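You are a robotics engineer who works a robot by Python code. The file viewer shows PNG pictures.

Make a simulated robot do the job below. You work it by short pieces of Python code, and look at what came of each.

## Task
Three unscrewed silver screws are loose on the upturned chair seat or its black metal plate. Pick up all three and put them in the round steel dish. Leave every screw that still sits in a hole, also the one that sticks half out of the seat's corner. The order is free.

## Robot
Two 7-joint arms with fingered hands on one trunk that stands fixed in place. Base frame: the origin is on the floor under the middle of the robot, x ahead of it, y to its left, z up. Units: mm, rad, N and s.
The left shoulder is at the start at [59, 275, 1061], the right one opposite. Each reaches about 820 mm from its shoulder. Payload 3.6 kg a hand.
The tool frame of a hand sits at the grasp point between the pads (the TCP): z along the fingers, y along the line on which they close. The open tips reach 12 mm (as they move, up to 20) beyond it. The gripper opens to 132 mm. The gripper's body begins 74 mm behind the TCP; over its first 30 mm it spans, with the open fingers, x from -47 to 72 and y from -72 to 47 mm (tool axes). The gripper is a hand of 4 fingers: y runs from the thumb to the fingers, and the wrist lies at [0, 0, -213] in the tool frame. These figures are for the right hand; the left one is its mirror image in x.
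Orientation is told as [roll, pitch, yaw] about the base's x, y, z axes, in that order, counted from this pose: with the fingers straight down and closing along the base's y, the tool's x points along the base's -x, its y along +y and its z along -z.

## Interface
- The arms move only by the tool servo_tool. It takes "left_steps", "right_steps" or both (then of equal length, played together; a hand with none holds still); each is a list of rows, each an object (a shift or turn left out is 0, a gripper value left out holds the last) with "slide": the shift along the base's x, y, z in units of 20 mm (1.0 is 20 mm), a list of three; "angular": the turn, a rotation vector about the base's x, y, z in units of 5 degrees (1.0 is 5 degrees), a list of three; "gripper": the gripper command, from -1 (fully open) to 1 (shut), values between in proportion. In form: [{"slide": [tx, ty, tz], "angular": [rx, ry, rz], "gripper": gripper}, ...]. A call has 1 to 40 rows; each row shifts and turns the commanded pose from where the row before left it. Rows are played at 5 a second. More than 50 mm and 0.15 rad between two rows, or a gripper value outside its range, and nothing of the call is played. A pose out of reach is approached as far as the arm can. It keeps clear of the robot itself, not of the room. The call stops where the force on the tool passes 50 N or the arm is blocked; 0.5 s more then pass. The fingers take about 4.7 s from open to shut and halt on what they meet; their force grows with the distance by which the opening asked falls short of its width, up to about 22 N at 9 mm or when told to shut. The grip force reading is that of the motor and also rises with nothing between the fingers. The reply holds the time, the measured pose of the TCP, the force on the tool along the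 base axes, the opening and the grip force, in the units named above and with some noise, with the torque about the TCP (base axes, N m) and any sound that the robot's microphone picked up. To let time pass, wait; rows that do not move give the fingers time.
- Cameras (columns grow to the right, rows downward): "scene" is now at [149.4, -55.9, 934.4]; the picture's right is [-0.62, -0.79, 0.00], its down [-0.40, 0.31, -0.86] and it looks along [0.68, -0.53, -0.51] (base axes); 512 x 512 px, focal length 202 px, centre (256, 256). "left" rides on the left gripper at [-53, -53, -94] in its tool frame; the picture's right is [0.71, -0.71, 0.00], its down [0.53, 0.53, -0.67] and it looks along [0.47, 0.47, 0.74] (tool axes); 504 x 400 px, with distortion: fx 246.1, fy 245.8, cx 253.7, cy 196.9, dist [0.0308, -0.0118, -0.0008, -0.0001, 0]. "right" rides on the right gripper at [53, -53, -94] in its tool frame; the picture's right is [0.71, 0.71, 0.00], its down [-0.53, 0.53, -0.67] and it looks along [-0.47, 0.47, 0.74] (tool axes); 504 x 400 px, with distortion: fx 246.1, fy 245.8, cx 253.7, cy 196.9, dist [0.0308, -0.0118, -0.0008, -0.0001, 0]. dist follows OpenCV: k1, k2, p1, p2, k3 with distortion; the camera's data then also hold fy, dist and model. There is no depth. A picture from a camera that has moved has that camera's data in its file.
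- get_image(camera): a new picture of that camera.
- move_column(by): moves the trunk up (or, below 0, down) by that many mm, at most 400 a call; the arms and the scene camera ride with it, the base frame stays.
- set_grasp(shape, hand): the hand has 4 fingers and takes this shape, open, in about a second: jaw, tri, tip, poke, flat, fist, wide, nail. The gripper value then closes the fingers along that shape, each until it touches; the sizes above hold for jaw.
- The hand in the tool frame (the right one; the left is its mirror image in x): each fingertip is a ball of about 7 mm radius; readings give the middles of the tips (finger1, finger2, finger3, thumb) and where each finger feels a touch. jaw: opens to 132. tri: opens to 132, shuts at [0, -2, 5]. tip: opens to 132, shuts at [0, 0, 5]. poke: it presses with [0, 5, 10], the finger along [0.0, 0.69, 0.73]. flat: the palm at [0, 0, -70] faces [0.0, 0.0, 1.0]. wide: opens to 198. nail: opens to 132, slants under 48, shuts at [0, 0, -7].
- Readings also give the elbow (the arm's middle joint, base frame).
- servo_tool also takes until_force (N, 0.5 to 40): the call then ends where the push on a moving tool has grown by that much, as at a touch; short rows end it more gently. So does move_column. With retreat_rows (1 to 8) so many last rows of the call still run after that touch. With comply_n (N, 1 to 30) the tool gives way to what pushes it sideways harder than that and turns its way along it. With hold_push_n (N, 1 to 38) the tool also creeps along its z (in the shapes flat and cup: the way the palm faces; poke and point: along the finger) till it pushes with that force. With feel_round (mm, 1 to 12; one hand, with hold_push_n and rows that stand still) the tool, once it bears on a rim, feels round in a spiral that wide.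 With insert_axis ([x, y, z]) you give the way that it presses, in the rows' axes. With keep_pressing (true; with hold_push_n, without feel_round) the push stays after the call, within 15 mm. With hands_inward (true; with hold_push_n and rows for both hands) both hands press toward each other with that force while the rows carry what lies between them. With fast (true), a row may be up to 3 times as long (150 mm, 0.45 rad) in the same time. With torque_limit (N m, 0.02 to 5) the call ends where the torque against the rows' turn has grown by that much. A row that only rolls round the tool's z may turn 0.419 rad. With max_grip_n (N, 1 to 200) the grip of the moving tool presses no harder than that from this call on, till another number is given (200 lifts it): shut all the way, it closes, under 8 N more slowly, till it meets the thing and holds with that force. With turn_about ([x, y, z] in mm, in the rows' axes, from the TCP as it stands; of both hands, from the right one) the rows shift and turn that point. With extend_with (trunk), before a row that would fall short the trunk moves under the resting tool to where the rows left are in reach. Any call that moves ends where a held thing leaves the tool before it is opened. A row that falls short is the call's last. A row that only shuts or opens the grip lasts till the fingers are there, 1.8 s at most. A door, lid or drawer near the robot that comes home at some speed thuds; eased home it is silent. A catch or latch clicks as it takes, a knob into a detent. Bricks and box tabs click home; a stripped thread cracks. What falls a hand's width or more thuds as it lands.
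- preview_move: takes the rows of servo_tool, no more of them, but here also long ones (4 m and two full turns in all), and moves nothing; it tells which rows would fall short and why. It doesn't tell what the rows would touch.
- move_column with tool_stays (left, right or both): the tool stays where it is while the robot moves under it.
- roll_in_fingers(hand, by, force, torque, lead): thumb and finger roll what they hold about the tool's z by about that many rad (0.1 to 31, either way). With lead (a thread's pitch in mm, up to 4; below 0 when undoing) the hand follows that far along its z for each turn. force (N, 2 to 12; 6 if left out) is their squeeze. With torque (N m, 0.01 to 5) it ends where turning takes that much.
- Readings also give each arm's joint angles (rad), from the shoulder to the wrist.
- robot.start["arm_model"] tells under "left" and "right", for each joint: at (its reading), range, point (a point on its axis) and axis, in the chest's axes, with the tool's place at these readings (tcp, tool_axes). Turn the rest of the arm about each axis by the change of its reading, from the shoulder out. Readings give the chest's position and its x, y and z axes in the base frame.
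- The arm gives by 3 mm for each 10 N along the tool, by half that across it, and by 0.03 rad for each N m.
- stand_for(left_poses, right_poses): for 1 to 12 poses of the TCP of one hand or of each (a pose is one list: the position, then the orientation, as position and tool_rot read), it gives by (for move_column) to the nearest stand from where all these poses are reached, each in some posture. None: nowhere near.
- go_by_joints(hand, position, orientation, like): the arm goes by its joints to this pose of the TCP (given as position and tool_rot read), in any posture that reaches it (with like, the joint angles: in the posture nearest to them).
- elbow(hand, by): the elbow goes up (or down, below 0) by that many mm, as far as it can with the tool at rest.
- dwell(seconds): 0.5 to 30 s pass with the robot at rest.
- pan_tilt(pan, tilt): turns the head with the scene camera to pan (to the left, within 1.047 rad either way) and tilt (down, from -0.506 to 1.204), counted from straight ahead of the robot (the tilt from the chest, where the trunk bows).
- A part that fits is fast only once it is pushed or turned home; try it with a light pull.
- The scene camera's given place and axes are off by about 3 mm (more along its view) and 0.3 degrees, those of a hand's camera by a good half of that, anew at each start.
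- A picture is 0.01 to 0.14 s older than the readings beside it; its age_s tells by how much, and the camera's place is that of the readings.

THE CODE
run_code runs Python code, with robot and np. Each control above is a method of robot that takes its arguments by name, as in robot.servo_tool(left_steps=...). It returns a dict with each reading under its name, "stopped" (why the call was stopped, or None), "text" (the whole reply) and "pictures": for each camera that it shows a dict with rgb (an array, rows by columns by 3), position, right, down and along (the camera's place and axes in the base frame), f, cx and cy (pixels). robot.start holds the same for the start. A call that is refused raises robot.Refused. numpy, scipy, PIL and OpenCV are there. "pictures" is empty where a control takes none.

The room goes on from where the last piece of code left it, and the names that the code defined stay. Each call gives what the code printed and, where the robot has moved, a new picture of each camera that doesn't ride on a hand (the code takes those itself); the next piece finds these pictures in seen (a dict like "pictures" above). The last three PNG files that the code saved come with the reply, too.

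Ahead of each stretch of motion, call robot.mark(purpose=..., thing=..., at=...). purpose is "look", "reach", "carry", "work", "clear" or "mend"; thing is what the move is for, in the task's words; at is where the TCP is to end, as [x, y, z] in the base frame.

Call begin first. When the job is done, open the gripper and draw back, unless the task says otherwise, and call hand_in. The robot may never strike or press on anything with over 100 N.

Request:
begin()

```text
The code runs in /workdir/runs/start0.
time_s: 0.0
left_position: [350.3, -52.4, 955.4]
left_tool_rot: [0.001, -0.001, 0.0]
left_contact_force: [-0.4, -0.2, -0.2]
left_wrist_torque: [-0.01, -0.02, -0.02]
left_finger_gap: 131.9
left_finger_force: 0.0
left_shape: jaw
left_fingertips: [[-72.6, 0.5, 4.0], [0.3, 73.8, 4.8], [72.9, 0.7, 4.6], [-0.5, -73.2, 5.9]]
left_joint angles: [1.81, 0.319, -1.08, 1.644, -1.403, 1.747, 0.154]
left_elbow: [366.5, 230.6, 1110.7]
right_position: [331.9, -385.1, 950.1]
right_tool_rot: [-0.001, 0.001, 0.001]
right_contact_force: [-0.5, -0.5, -0.7]
right_wrist_torque: [0.0, -0.02, 0.01]
right_finger_gap: 131.9
right_finger_force: 0.0
right_shape: jaw
right_fingertips: [[71.6, -0.2, 5.5], [0.1, 72.4, 5.3], [-71.7, -0.2, 5.3], [-0.2, -73.4, 5.3]]
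right_joint angles: [0.73, 1.602, -0.209, 2.211, -1.257, 1.84, 2.456]
right_elbow: [135.5, -580.2, 1077.6]
trunk travel left (down, up): [-317.0, 359.0]
chest position: [17.4, -0.3, 1039.7]
chest axes: [[0.9964, 0.0002, -0.0844], [-0.0002, 1.0, 0.0001], [0.0844, 0.0, 0.9964]]
head pan, tilt: [-0.667, 0.531]
at 0 s; pictures: scene
```

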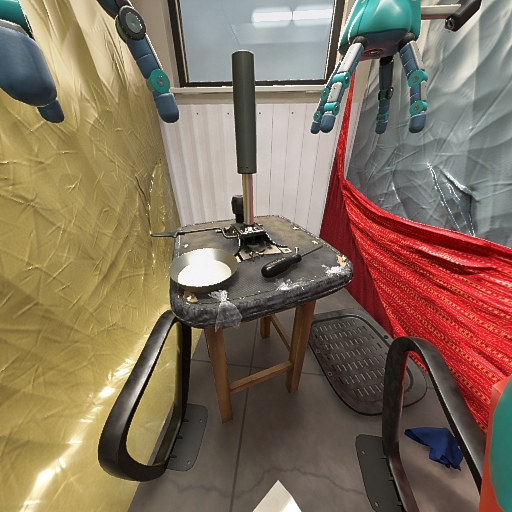

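```python
from PIL import Image
import cv2, json
print(robot.start.keys())
def show(p,name,box=None,s=3):
    im=Image.fromarray(p['rgb'])
    if box: im=im.crop(box)
    im=im.resize((im.width*s,im.height*s),Image.LANCZOS); im.save(name)
P0={}
for c in ['scene','left','right']:
    r=robot.get_image(camera=c); 
    P0[c]=r['pictures'][c]
    print(c,{k:v for k,v in P0[c].items() if k!='rgb'})
show(P0['scene'],'s.png',(140,180,370,340),5)
show(P0['left'],'l.png',None,2)
show(P0['right'],'r.png',None,2)
print(robot.start['arm_model'])
```

```text
dict_keys(['stopped', 'text', 'time_s', 'left_position', 'left_tool_rot', 'left_contact_force', 'left_wrist_torque', 'left_finger_gap', 'left_finger_force', 'left_shape', 'left_fingertips', 'left_joint angles', 'left_elbow', 'right_position', 'right_tool_rot', 'right_contact_force', 'right_wrist_torque', 'right_finger_gap', 'right_finger_force', 'right_shape', 'right_fingertips', 'right_joint angles', 'right_elbow', 'trunk travel left (down, up)', 'chest position', 'chest axes', 'head pan, tilt', 'pictures', 'arm_model'])
scene {'position': array([149.4, -55.9, 934.4]), 'right': array([-6.185e-01, -7.858e-01,  5.000e-04]), 'down': array([-0.3987,  0.3133, -0.8619]), 'along': array([ 0.6771, -0.5333, -0.507 ]), 'f': 202.0, 'cx': 256.0, 'cy': 256.0, 'age_s': 0.041}
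left {'position': array([ 403.9, -106. , 1048. ]), 'right': array([-7.063e-01, -7.079e-01,  2.000e-04]), 'down': array([-0.5266,  0.5256,  0.6681]), 'along': array([-0.4731,  0.4718, -0.744 ]), 'f': 246.1, 'cx': 253.7, 'cy': 196.9, 'fy': 245.8, 'dist': array([ 0.0308, -0.0118, -0.0008, -0.0001,  0.    ]), 'model': 'radial', 'age_s': 0.02}
right {'position': array([ 277.5, -438.1, 1043.5]), 'right': array([-0.7071,  0.7071,  0.0012]), 'down': array([0.5264, 0.5252, 0.6686]), 'along': array([ 0.4722,  0.4734, -0.7436]), 'f': 246.1, 'cx': 253.7, 'cy': 196.9, 'fy': 245.8, 'dist': array([ 0.0308, -0.0118, -0.0008, -0.0001,  0.    ]), 'model': 'radial', 'age_s': 0.031}
{'left': {'at': [1.81078, 0.32009, -1.08123, 1.64323, -1.40342, 1.74725, 0.15411], 'range': [[-1.15192, 2.96706], [-0.40143, 2.56563], [-2.56563, 2.56563], [0.03491, 2.51327], [-2.86234, 2.86234], [-2.00713, 2.00713], [-3.00197, 3.00197]], 'point': [[19.0, 214.6, 1.4], [38.5, 275.3, 25.2], [129.4, 270.6, 47.1], [338.7, 230.9, 103.4], [351.6, 137.7, 125.5], [319.3, -52.9, 157.3], [323.9, -52.9, 102.5]], 'axis': [[0.0002, -0.9554, -0.2955], [-0.2384, -0.287, 0.9278], [-0.971, 0.051, -0.2338], [0.2197, -0.1966, -0.9555], [0.1647, 0.9729, -0.1623], [0.9847, -0.1528, 0.0835], [-0.0844, 0.0, 0.9964]], 'slides': [False, False, False, False, False, False, False], 'tcp': [337.3, -52.9, -54.8], 'tool_axes': [[-0.9964, -0.0006, -0.0844], [-0.0006, 1.0, -0.0001], [0.0844, 0.0, -0.9964]]}, 'right': {'at': [0.72955, 1.60274, -0.20892, 2.21098, -1.25629, 1.83888, 2.4555], 'range': [[-1.15192, 2.96706], [-0.40143, 2.56563], [-2.56563, 2.56563], [0.03491, 2.51327], [-2.86234, 2.86234], [-2.00713, 2.00713], [-3.00197, 3.00197]], 'point': [[19.0, -214.5, 1.5], [32.4, -281.0, 6.4], [48.9, -372.7, 15.4], [112.6, -580.8, 50.0], [185.7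, -531.4, 89.4], [300.5, -385.2, 151.1], [305.2, -385.3, 96.3]], 'axis': [[-0.0003, -0.9553, 0.2956], [-0.745, -0.197, -0.6373], [0.1764, -0.9796, 0.0966], [-0.4748, 0.0013, 0.8801], [0.5861, 0.7464, 0.3151], [-0.7712, 0.6332, -0.0655], [0.0843, -0.0004, -0.9964]], 'slides': [False, False, False, False, False, False, False], 'tcp': [318.5, -385.3, -61.0], 'tool_axes': [[-0.9964, -0.0004, -0.0843], [-0.0003, 1.0, -0.0005], [0.0843, -0.0004, -0.9964]]}}
at 0 s; pictures: s.png, l.png, r.png
```

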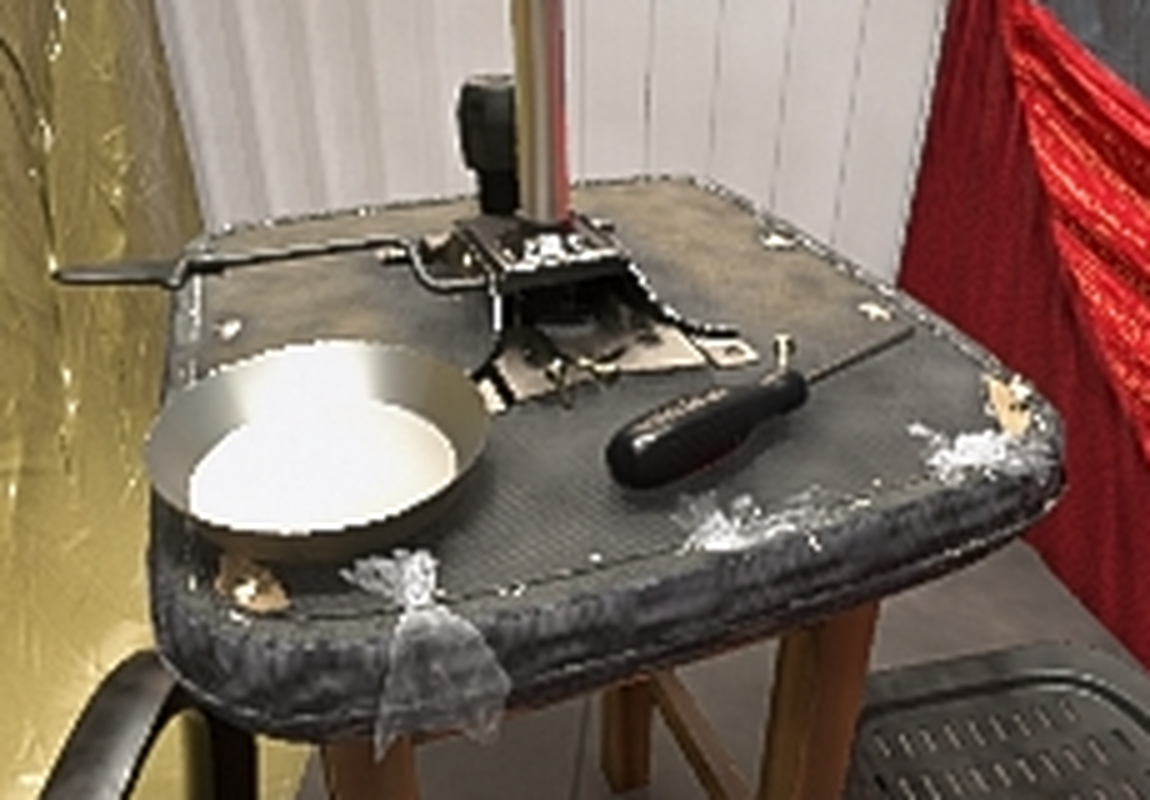

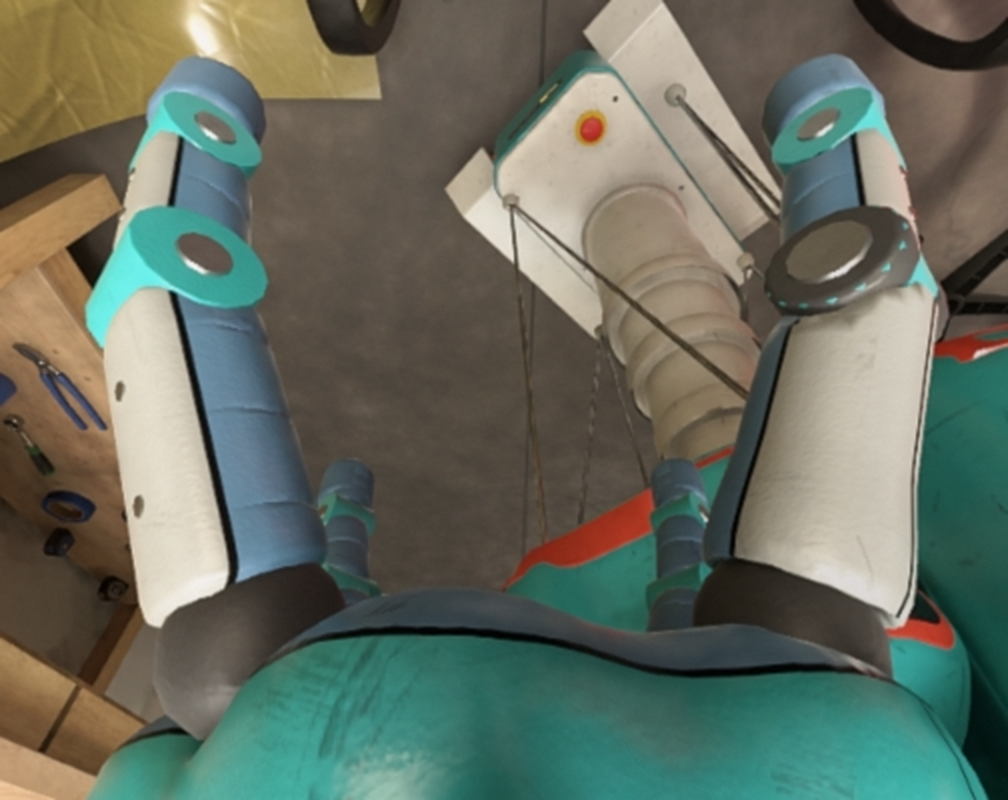

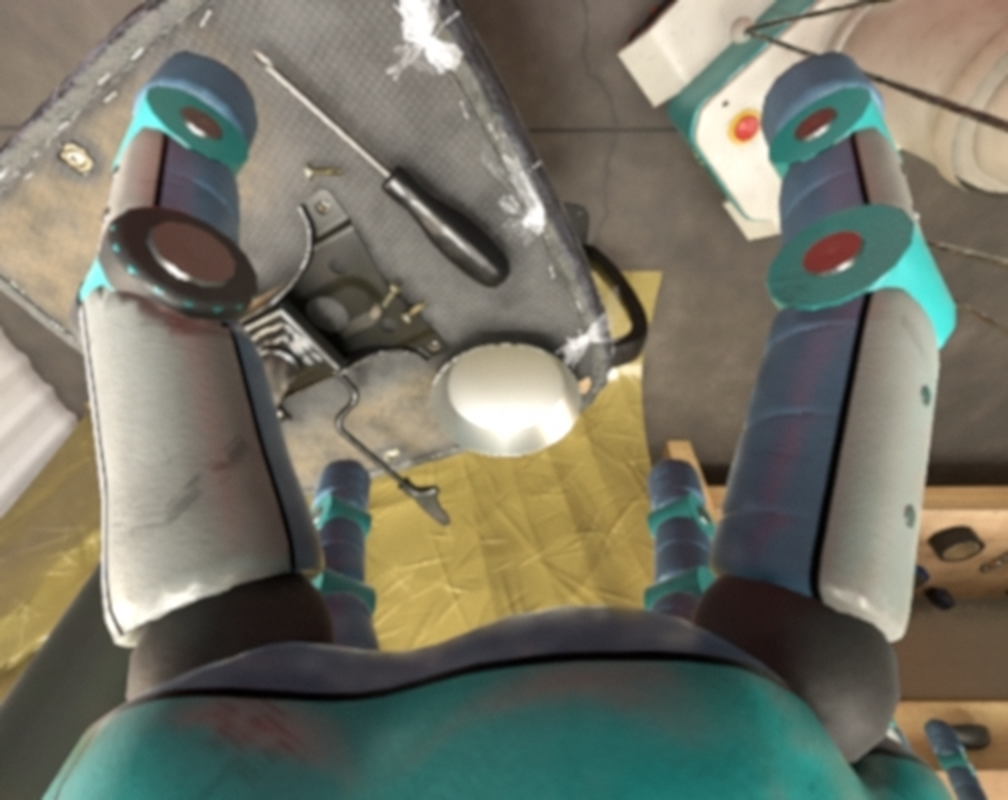

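```python
def avg(c,n=8):
    ps=[robot.get_image(camera=c)['pictures'][c] for i in range(n)]
    p=dict(ps[-1]); p['rgb']=np.mean([q['rgb'].astype(float) for q in ps],0).round().astype(np.uint8)
    for k in ['position','right','down','along']: p[k]=np.mean([q[k] for q in ps],0)
    return p
S0=avg('scene'); R0=avg('right')
show(S0,'s.png',(220,215,320,295),10)
show(R0,'r.png',(110,60,250,200),7)
def ray(p,u,v):
    if 'dist' in p:
        K=np.array([[p['f'],0,p['cx']],[0,p['fy'],p['cy']],[0,0,1]])
        x,y=cv2.undistortPoints(np.array([[[u,v]]],float),K,np.array(p['dist'],float))[0,0]
    else: x,y=(u-p['cx'])/p['f'],(v-p['cy'])/p['f']
    d=p['right']*x+p['down']*y+p['along']; return np.array(p['position'],float),d/np.linalg.norm(d)
def proj(p,X):
    d=np.array(X,float)-p['position']; c=np.array([d@p['right'],d@p['down'],d@p['along']])
    if 'dist' in p:
        K=np.array([[p['f'],0,p['cx']],[0,p['fy'],p['cy']],[0,0,1]])
        return cv2.projectPoints(c[None],np.zeros(3),np.zeros(3),K,np.array(p['dist'],float))[0][0,0]
    return np.array([p['cx']+p['f']*c[0]/c[2],p['cy']+p['f']*c[1]/c[2]])
def tri(*obs):
    A=np.zeros((3,3));b=np.zeros(3);rs=[ray(*o) for o in obs]
    for o,d in rs:
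        M=np.eye(3)-np.outer(d,d);A+=M;b+=M@o
    X=np.linalg.solve(A,b)
    return X.round(1),[round(float(np.linalg.norm(np.cross(X-o,d))),1) for o,d in rs]
def onz(p,u,v,z):
    o,d=ray(p,u,v); return o+d*(z-o[2])/d[2]
```

```text
at 0 s; pictures: s.png, r.png
```

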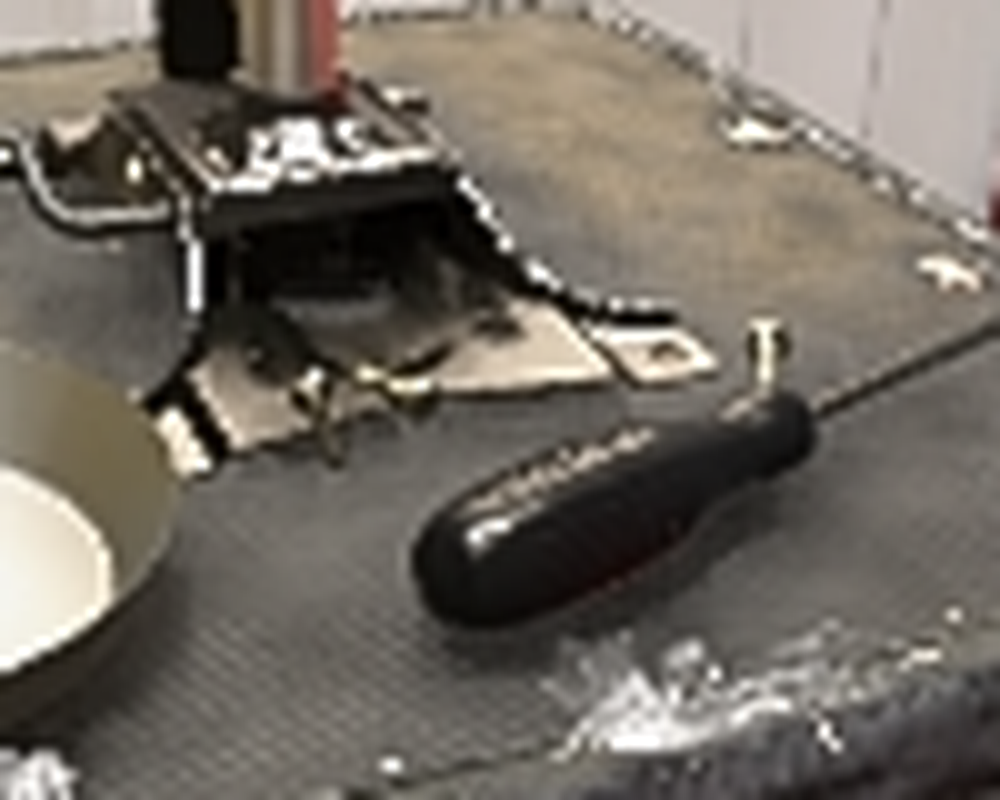

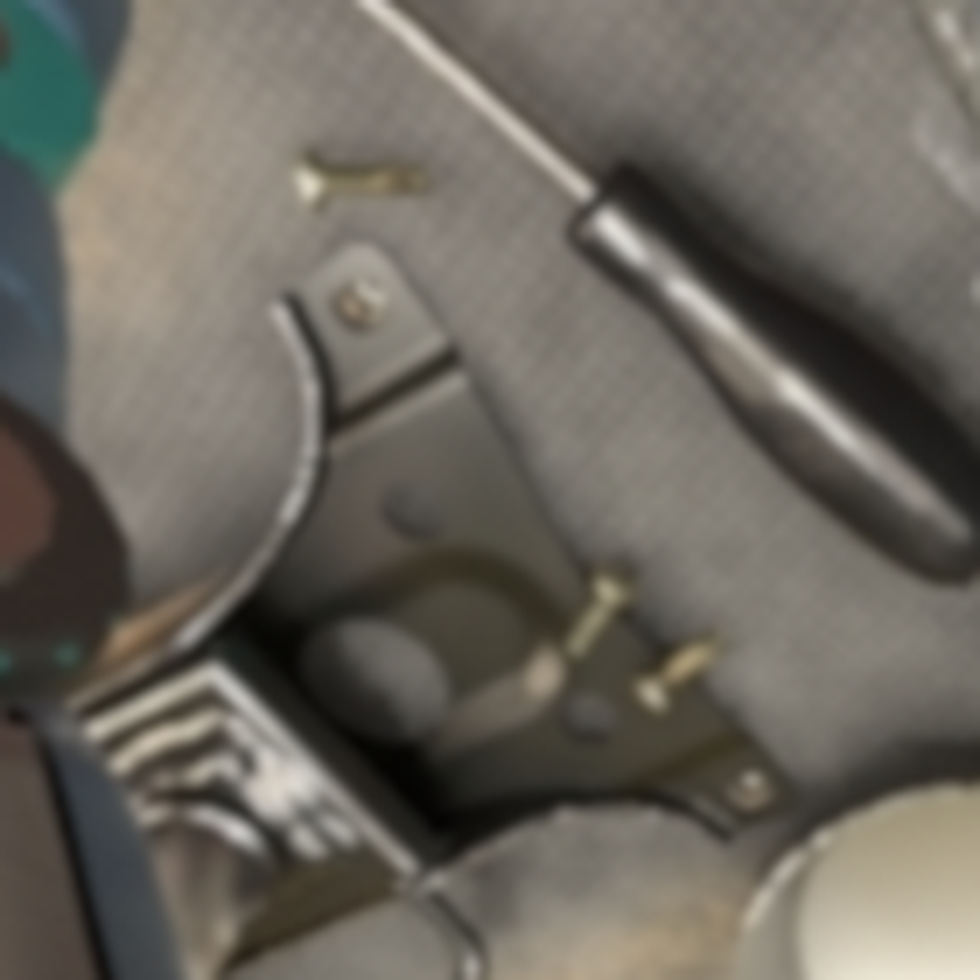

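```python
def sp(X,Y): return (S0,220+X/10-.5,215+Y/10-.5)
def rp(X,Y): return (R0,110+X/7-.5,60+Y/7-.5)
for n,a,b in [('Ah',(768,338),(310,182)),('At',(765,390),(425,182)),('Bh',(420,395),(610,588)),('Bt',(362,372),(570,655)),('Ch',(315,390),(650,695)),('Ct',(335,460),(715,648)),('hole',(665,352),(360,302)),('sd neck',(818,412),(595,200)),('dimple',(495,325),(410,510)),('dimple2',(275,362),(590,715)),('boxR',(450,160),(215,665)),('boxL',(210,190),(420,875))]:
    print(n,tri(sp(*a),rp(*b)))
print('sd tip',tri((S0,140+912/5-.5,180+328/5-.5),(R0,255/2-.5,52/2-.5)))
# orthographic views
def ortho(p,z,x0,x1,y0,y1,s=3):
    xs=np.arange(x1,x0,-1/s); ys=np.arange(y1,y0,-1/s)
    X,Y=np.meshgrid(xs,ys,indexing='ij')
    D=np.stack([X,Y,np.full_like(X,z)],-1)-p['position']
    c=np.stack([D@p['right'],D@p['down'],D@p['along']],-1)
    x=c[...,0]/c[...,2];y=c[...,1]/c[...,2]
    if 'dist' in p:
        k1,k2,p1,p2,k3=p['dist'];r2=x*x+y*y;f=1+k1*r2+k2*r2*r2
        x,y=x*f+2*p1*x*y+p2*(r2+2*x*x),y*f+p1*(r2+2*y*y)+2*p2*x*y
    u=p['cx']+p['f']*x; v=p['cy']+p.get('fy',p['f'])*y
    u[c[...,2]<=0]=-10
    return cv2.remap(p['rgb'],u.astype(np.float32),v.astype(np.float32),cv2.INTER_CUBIC)
def grid(im,x0,x1,y0,y1,s,step=50):
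    im=im.copy();ov=im.copy()
    for x in range(int(np.ceil(x0/step)*step),int(x1)+1,step):
        r=int((x1-x)*s);cv2.line(ov,(0,r),(im.shape[1],r),(0,255,255),1);cv2.putText(im,str(x),(2,r-2),0,.45,(255,0,0),1);cv2.putText(ov,str(x),(2,r-2),0,.45,(255,0,0),1)
    for y in range(int(np.ceil(y0/step)*step),int(y1)+1,step):
        c=int((y1-y)*s);cv2.line(ov,(c,0),(c,im.shape[0]),(0,255,255),1);cv2.putText(im,str(y),(c+2,12),0,.45,(255,0,0),1);cv2.putText(ov,str(y),(c+2,12),0,.45,(255,0,0),1)
    return cv2.addWeighted(im,.7,ov,.3,0)
```

```text
Ah (array([ 468.7, -453.8,  665.4]), [2.7, 2.7])
At (array([ 453.8, -436.9,  661.2]), [2.9, 2.9])
Bh (array([ 500.8, -353.7,  667.9]), [2.6, 2.6])
Bt (array([ 522.5, -350. ,  667.4]), [1.4, 1.4])
Ch (array([ 515.6, -329.5,  671.8]), [1.9, 1.9])
Ct (array([ 499.1, -323.3,  660.8]), [1.8, 1.8])
hole (array([ 487.3, -433.1,  659.5]), [3.3, 3.3])
sd neck (array([ 420.5, -412.4,  680.6]), [0.4, 0.4])
dimple (array([ 520.3, -398.5,  665.2]), [3.8, 3.8])
dimple2 (array([ 536.8, -334.2,  667.5]), [4.2, 4.2])
boxR (array([ 562.1, -413.6,  699. ]), [1.1, 1.1])
boxL (array([ 584.6, -345.4,  699.3]), [2.5, 2.5])
sd tip (array([ 425.7, -511.8,  674.1]), [4.0, 4.0])
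at 0 s; pictures: none, as the robot has not moved
```

```python
B=(300,800,-600,-100)
Image.fromarray(grid(ortho(R0,663,*B,2),*B,2)).save('o1.png')
Image.fromarray(grid(ortho(S0,663,*B,2),*B,2)).save('o2.png')
show(S0,'s.png',None,2)
```

```text
at 0 s; pictures: o1.png, o2.png, s.png
```

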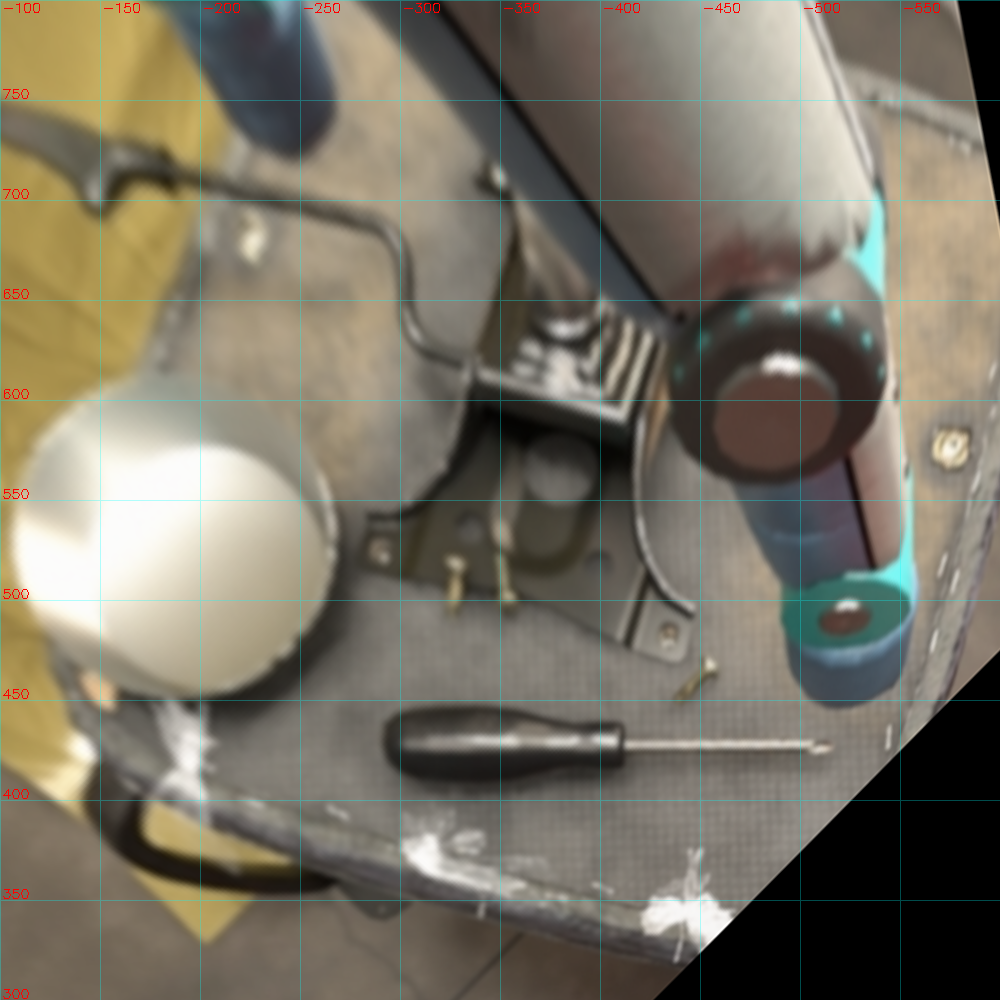

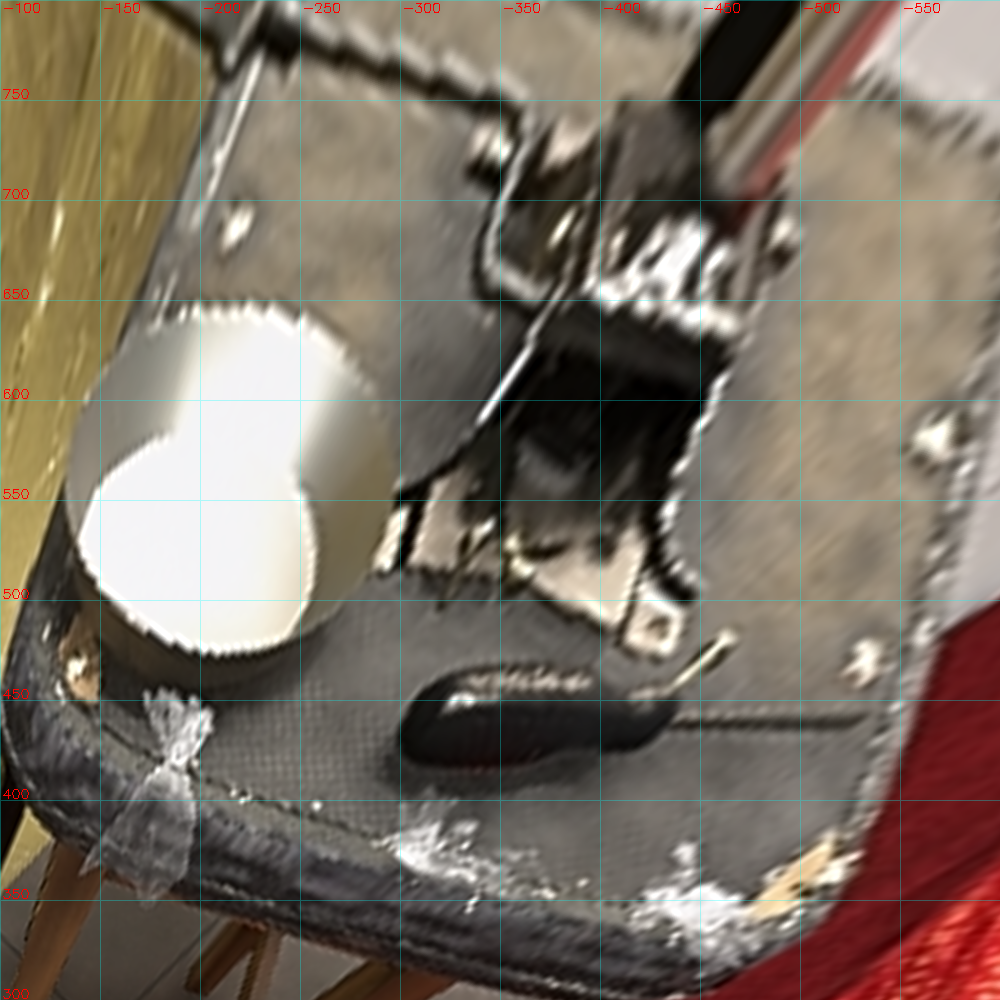

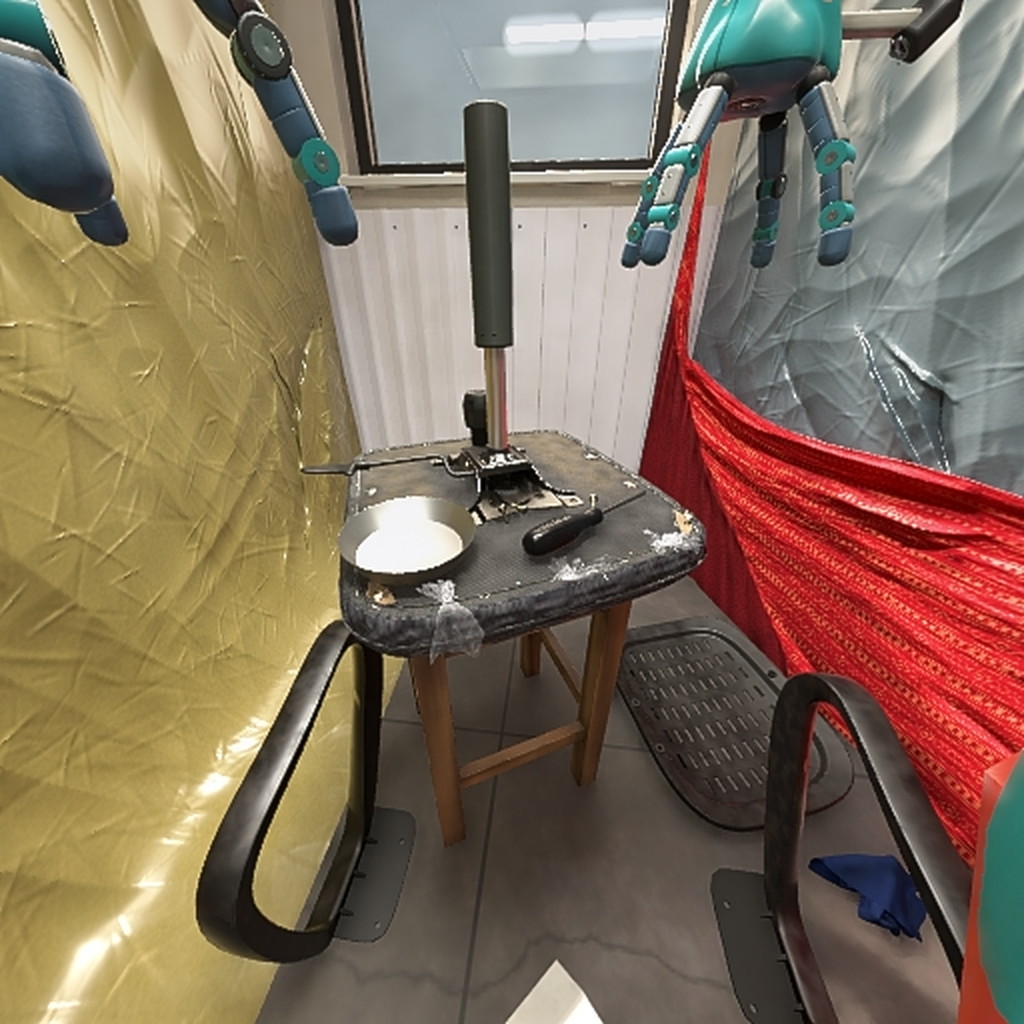

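```python
print(onz(S0,249,224,700),onz(R0,110+195/7,60+850/7,700))
for (u,v) in [(247,173),(243,51)]:
    o,d=ray(S0,u,v)
    for t in [520,540,560,580,600]: print((o+d*t).round(),end=' ')
    print()
robot.mark(purpose='reach',thing='loose silver screw on the seat',at=[461,-446,667])
r=robot.set_grasp(shape='nail',hand='right');print(r['text'])
R1=avg('right',4);show(R1,'r.png',None,2)
```

```text
[ 631.31964958 -407.48919407  700.        ] [ 614.09596595 -390.03669917  700.        ]
[ 567. -357.  861.] [ 583. -369.  858.] [ 599. -380.  855.] [ 615. -392.  852.] [ 631. -404.  850.] 
[ 558. -348. 1068.] [ 574. -359. 1074.] [ 590. -370. 1079.] [ 605. -382. 1084.] [ 621. -393. 1089.] 
time_s: 0.9
left_position: [350.2, -53.4, 954.3]
left_tool_rot: [0.001, 0.0, 0.002]
left_contact_force: [-0.2, -0.8, -0.3]
left_wrist_torque: [-0.04, 0.0, -0.01]
left_finger_gap: 131.9
left_finger_force: 0.1
left_shape: jaw
left_fingertips: [[-72.6, 0.5, 4.0], [0.3, 73.8, 4.8], [72.9, 0.7, 4.6], [-0.5, -73.2, 5.9]]
left_joint angles: [1.81, 0.321, -1.08, 1.646, -1.403, 1.747, 0.154]
left_elbow: [364.5, 232.5, 1111.9]
right_position: [331.9, -385.0, 949.6]
right_tool_rot: [-0.001, 0.001, 0.001]
right_contact_force: [-0.2, -0.1, 0.6]
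right_wrist_torque: [-0.01, 0.0, 0.0]
right_finger_gap: 131.9
right_finger_force: 0.1
right_shape: nail
right_fingertips: [[95.5, -0.9, -6.9], [0.1, 72.4, 5.3], [-94.7, -0.1, -7.7], [-0.2, -73.4, 5.3]]
right_joint angles: [0.733, 1.6, -0.211, 2.211, -1.257, 1.84, 2.457]
right_elbow: [132.6, -581.3, 1078.7]
trunk travel left (down, up): [-317.0, 359.0]
chest position: [17.4, -0.3, 1039.7]
chest axes: [[0.9964, 0.0002, -0.0844], [-0.0002, 1.0, 0.0001], [0.0844, -0.0001, 0.9964]]
head pan, tilt: [-0.667, 0.531]
at 1 s; pictures: scene, r.png
```

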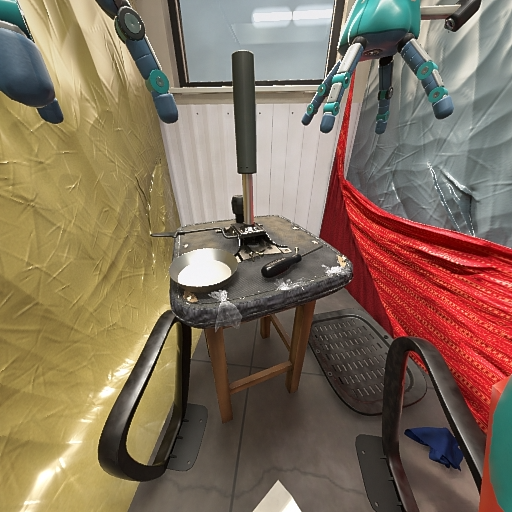

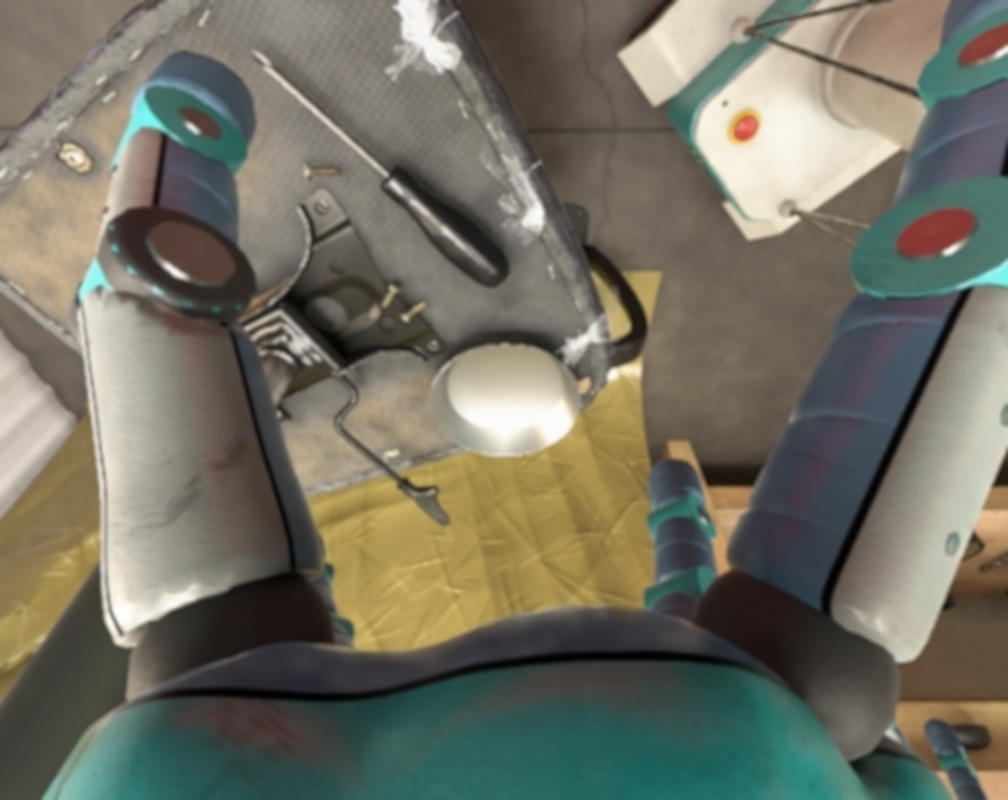

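```python
from scipy.spatial.transform import Rotation as Rot
R00=np.diag([-1.,1,-1])
last=r
def cur(r=None):
    r=r or last
    return np.array(r['right_position'],float),Rot.from_euler('xyz',r['right_tool_rot'])
def g_of(w): return float(1-2*w/132)
def rows_path(pts,rots,grip=None):
    rows=[]
    for i in range(1,len(pts)):
        d={'slide':((pts[i]-pts[i-1])/20).tolist(),'angular':(np.degrees((rots[i]*rots[i-1].inv()).as_rotvec())/5).tolist()}
        if grip is not None: d['gripper']=grip
        rows.append(d)
    return rows
def rows_to(p,R=None,n=10,grip=None,via=None,ease=True):
    p0,Ra=cur(); p=np.array(p,float); R=Ra if R is None else R
    ts=np.linspace(0,1,n+1)
    if ease: ts=0.3*ts+0.7*(ts*ts*(3-2*ts))
    C=[p0]+[np.array(v,float) for v in (via or [])]+[p]
    def bez(t):
        c=C
        while len(c)>1: c=[c[i]*(1-t)+c[i+1]*t for i in range(len(c)-1)]
        return c[0]
    rv=(R*Ra.inv()).as_rotvec()
    return rows_path([bez(t) for t in ts],[Rot.from_rotvec(rv*t)*Ra for t in ts],grip)
def rep(r):
    print('t',r['time_s'],'stopped',r['stopped'])
    print('\n'.join(l for l in r['text'].split('\n') if not l.startswith(('left_','chest','head','trunk','time_s'))))
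def go(rows,**k):
    global last
    last=robot.servo_tool(right_steps=rows,**k); rep(last); return last
def yaw(d): return Rot.from_euler('z',d,degrees=True)
print(robot.stand_for(right_poses=[[461,-446,665,0,0,-0.6],[511,-352,668,0,0,0.15],[508,-327,668,0,0,0],[515,-200,700,0,0,0]])['text'])
rows=rows_to([452,-440,750],yaw(-36),20,g_of(22),via=[[430,-428,860]])
pv=robot.preview_move(right_steps=rows);print(pv['text'])
```

```text
by: -100.0
every row is in reach
right fingertips at the last pose, as now bent (base frame): [[374.0, -384.0, 760.0], [493.0, -382.0, 747.0], [527.0, -496.0, 760.0], [408.0, -499.0, 747.0]]
at 1 s; pictures: scene
```

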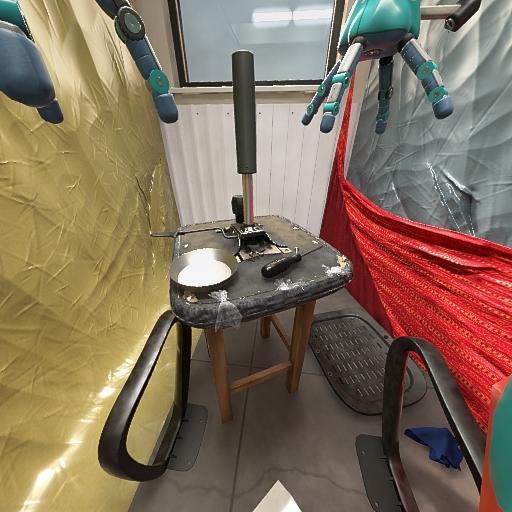

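```python
for p in [[461,-446,662,0,0,-0.6],[511,-352,665,0,0,0.15],[508,-327,665,0,0,0],[515,-200,700,0,0,0],[505,-205,700,0,0,-0.5],[505,-205,700,0,0,0.5]]:
    print(p,robot.stand_for(right_poses=[p])['text'])
    print(robot.preview_move(right_steps=rows_to(p[:3],Rot.from_euler('xyz',p[3:]),20))['text'])
```

```text
[461, -446, 662, 0, 0, -0.6] by: 0.0
every row is in reach
right fingertips at the last pose, as now bent (base frame): [[381.0, -392.0, 671.0], [501.0, -387.0, 658.0], [538.0, -500.0, 671.0], [419.0, -506.0, 658.0]]
[511, -352, 665, 0, 0, 0.15] by: -100.0
every row is in reach
right fingertips at the last pose, as now bent (base frame): [[416.0, -366.0, 674.0], [499.0, -281.0, 661.0], [604.0, -338.0, 674.0], [521.0, -424.0, 661.0]]
[508, -327, 665, 0, 0, 0] by: -100.0
every row is in reach
right fingertips at the last pose, as now bent (base frame): [[412.0, -328.0, 674.0], [507.0, -256.0, 661.0], [602.0, -328.0, 674.0], [507.0, -401.0, 661.0]]
[515, -200, 700, 0, 0, 0] by: -100.0
every row is in reach
right fingertips at the last pose, as now bent (base frame): [[419.0, -200.0, 710.0], [514.0, -128.0, 696.0], [609.0, -200.0, 710.0], [514.0, -273.0, 697.0]]
[505, -205, 700, 0, 0, -0.5] by: 0.0
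every row is in reach
right fingertips at the last pose, as now bent (base frame): [[420.0, -160.0, 710.0], [538.0, -142.0, 696.0], [587.0, -251.0, 710.0], [469.0, -270.0, 697.0]]
[505, -205, 700, 0, 0, 0.5] by: 0.0
every row is in reach
right fingertips at the last pose, as now bent (base frame): [[420.0, -251.0, 710.0], [469.0, -142.0, 696.0], [587.0, -160.0, 710.0], [539.0, -270.0, 697.0]]
at 1 s; pictures: scene
```

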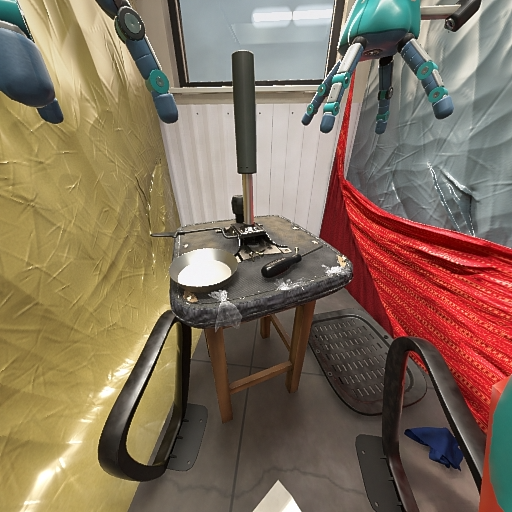

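```python
robot.mark(purpose='reach',thing='loose silver screw on the seat',at=[452,-440,750])
go(rows_to([452,-440,750],yaw(-36),20,g_of(22),via=[[430,-428,860]]))
R2=avg('right',6);show(R2,'r.png',None,2)
S2=avg('scene',6);show(S2,'s.png',(200,140,380,320),5)
B=(380,600,-520,-280)
Image.fromarray(grid(ortho(R2,664,*B,4),*B,4,20)).save('o1.png')
```

```text
t 6.0 stopped None
right_position: [448.8, -440.7, 752.6]
right_tool_rot: [-0.005, 0.001, -0.629]
right_contact_force: [-0.6, 0.3, -0.3]
right_wrist_torque: [-0.01, 0.0, 0.0]
right_finger_gap: 20.9
right_finger_force: 0.0
right_shape: nail
right_fingertips: [[96.6, -0.3, -9.3], [-0.2, 16.9, -7.2], [-96.6, 0.3, -10.1], [-0.2, -17.4, -7.3]]
right_joint angles: [0.66, 1.243, -0.574, 1.717, -1.808, 1.595, 2.705]
right_elbow: [183.1, -555.8, 965.3]
right joints allow a turn about the tool's z of: [0.524, -5.76]
at 6 s; pictures: scene, r.png, s.png, o1.png
```

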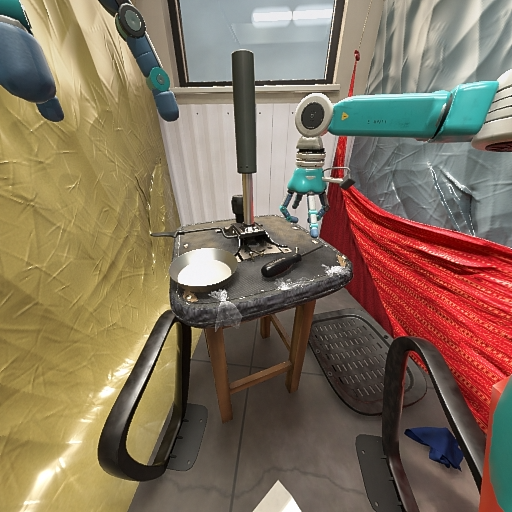

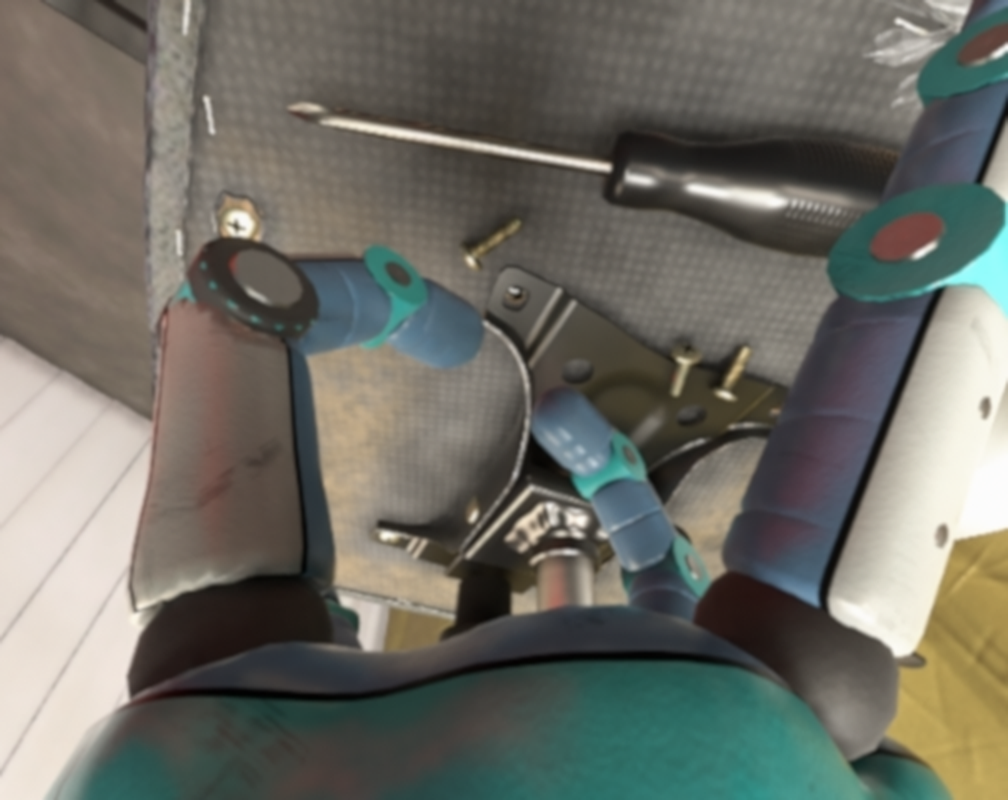

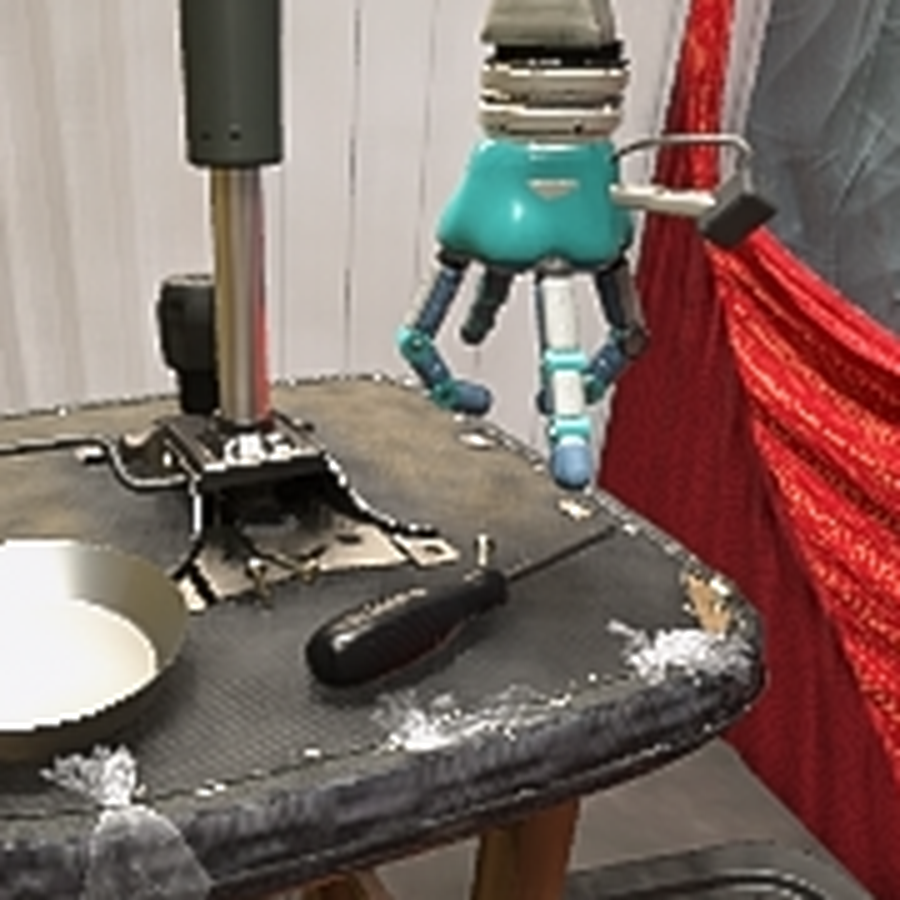

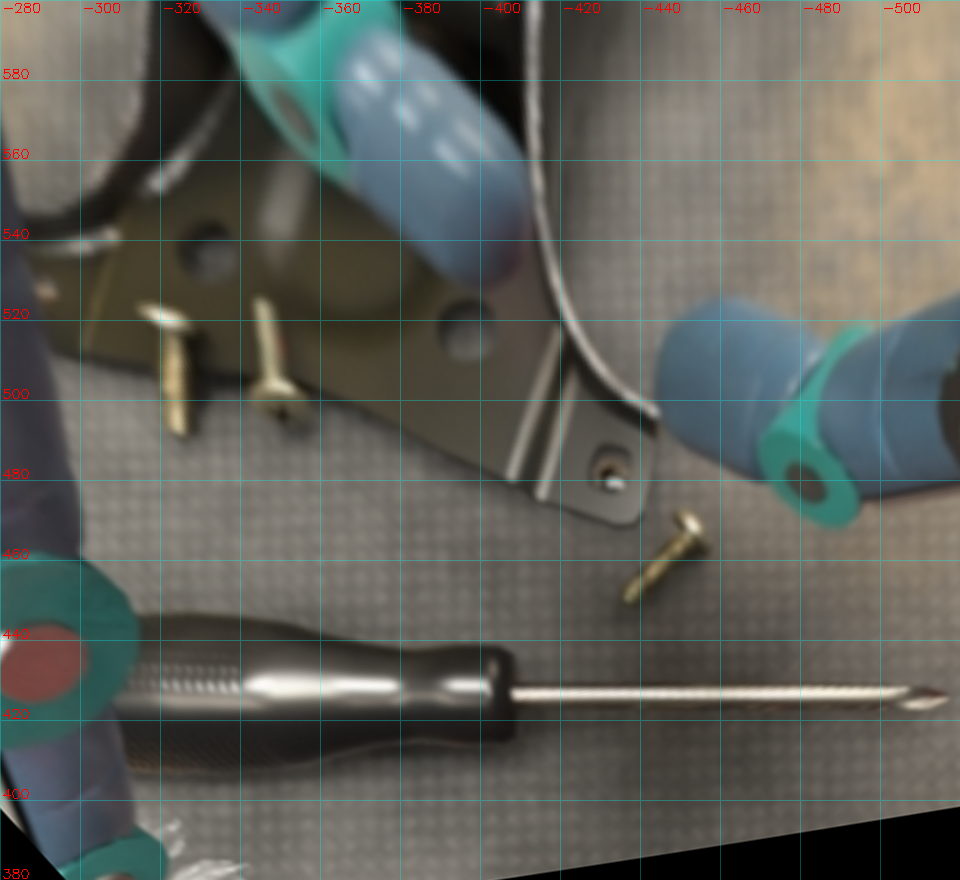

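```python
show(R2,'r.png',(215,95,305,185),11)
show(R2,'r2.png',(310,150,400,230),11)
def tool(r=None):
    p,R=cur(r); return p,R.as_matrix()@R00
def toolplane(p,u,v,x,r=None):
    o,d=ray(p,u,v);P,M=tool(r);o=M.T@(o-P);d=M.T@d
    return (o+d*(x-o[0])/d[0]).round(1)
for n,(u,v) in dict(th_pip=(267,277),th_dip=(397,272),f2_dip=(629,455),f2_pip=(691,566)).items():
    print(n,[toolplane(R2,u/2-.25,v/2-.25,x) for x in (7,9,11)])
P,M=tool()
for t in last['right_fingertips']: print(proj(R2,P+M@np.array(t))*2)
print(M.T@(R2['position']-P))
r2=last
```

```text
th_pip [array([  7. , -51.8, -34.7]), array([  9. , -51.8, -37.3]), array([ 11. , -51.8, -39.9])]
th_dip [array([  7. , -35.6, -11.7]), array([  9. , -36.3, -15.4]), array([ 11., -37., -19.])]
f2_dip [array([  7. ,  35.9, -11.8]), array([  9. ,  32. , -15.4]), array([ 11.,  28., -19.])]
f2_pip [array([  7. ,  52.6, -35.2]), array([  9. ,  47.9, -37.7]), array([ 11. ,  43.3, -40.3])]
[1024.69685635   -5.81383692]
[555.43427826 418.15097478]
[292.69025837 551.32062108]
[449.25068785 338.03931979]
[ 52.04822235 -52.12015235 -93.48856759]
at 6 s; pictures: r.png, r2.png
```

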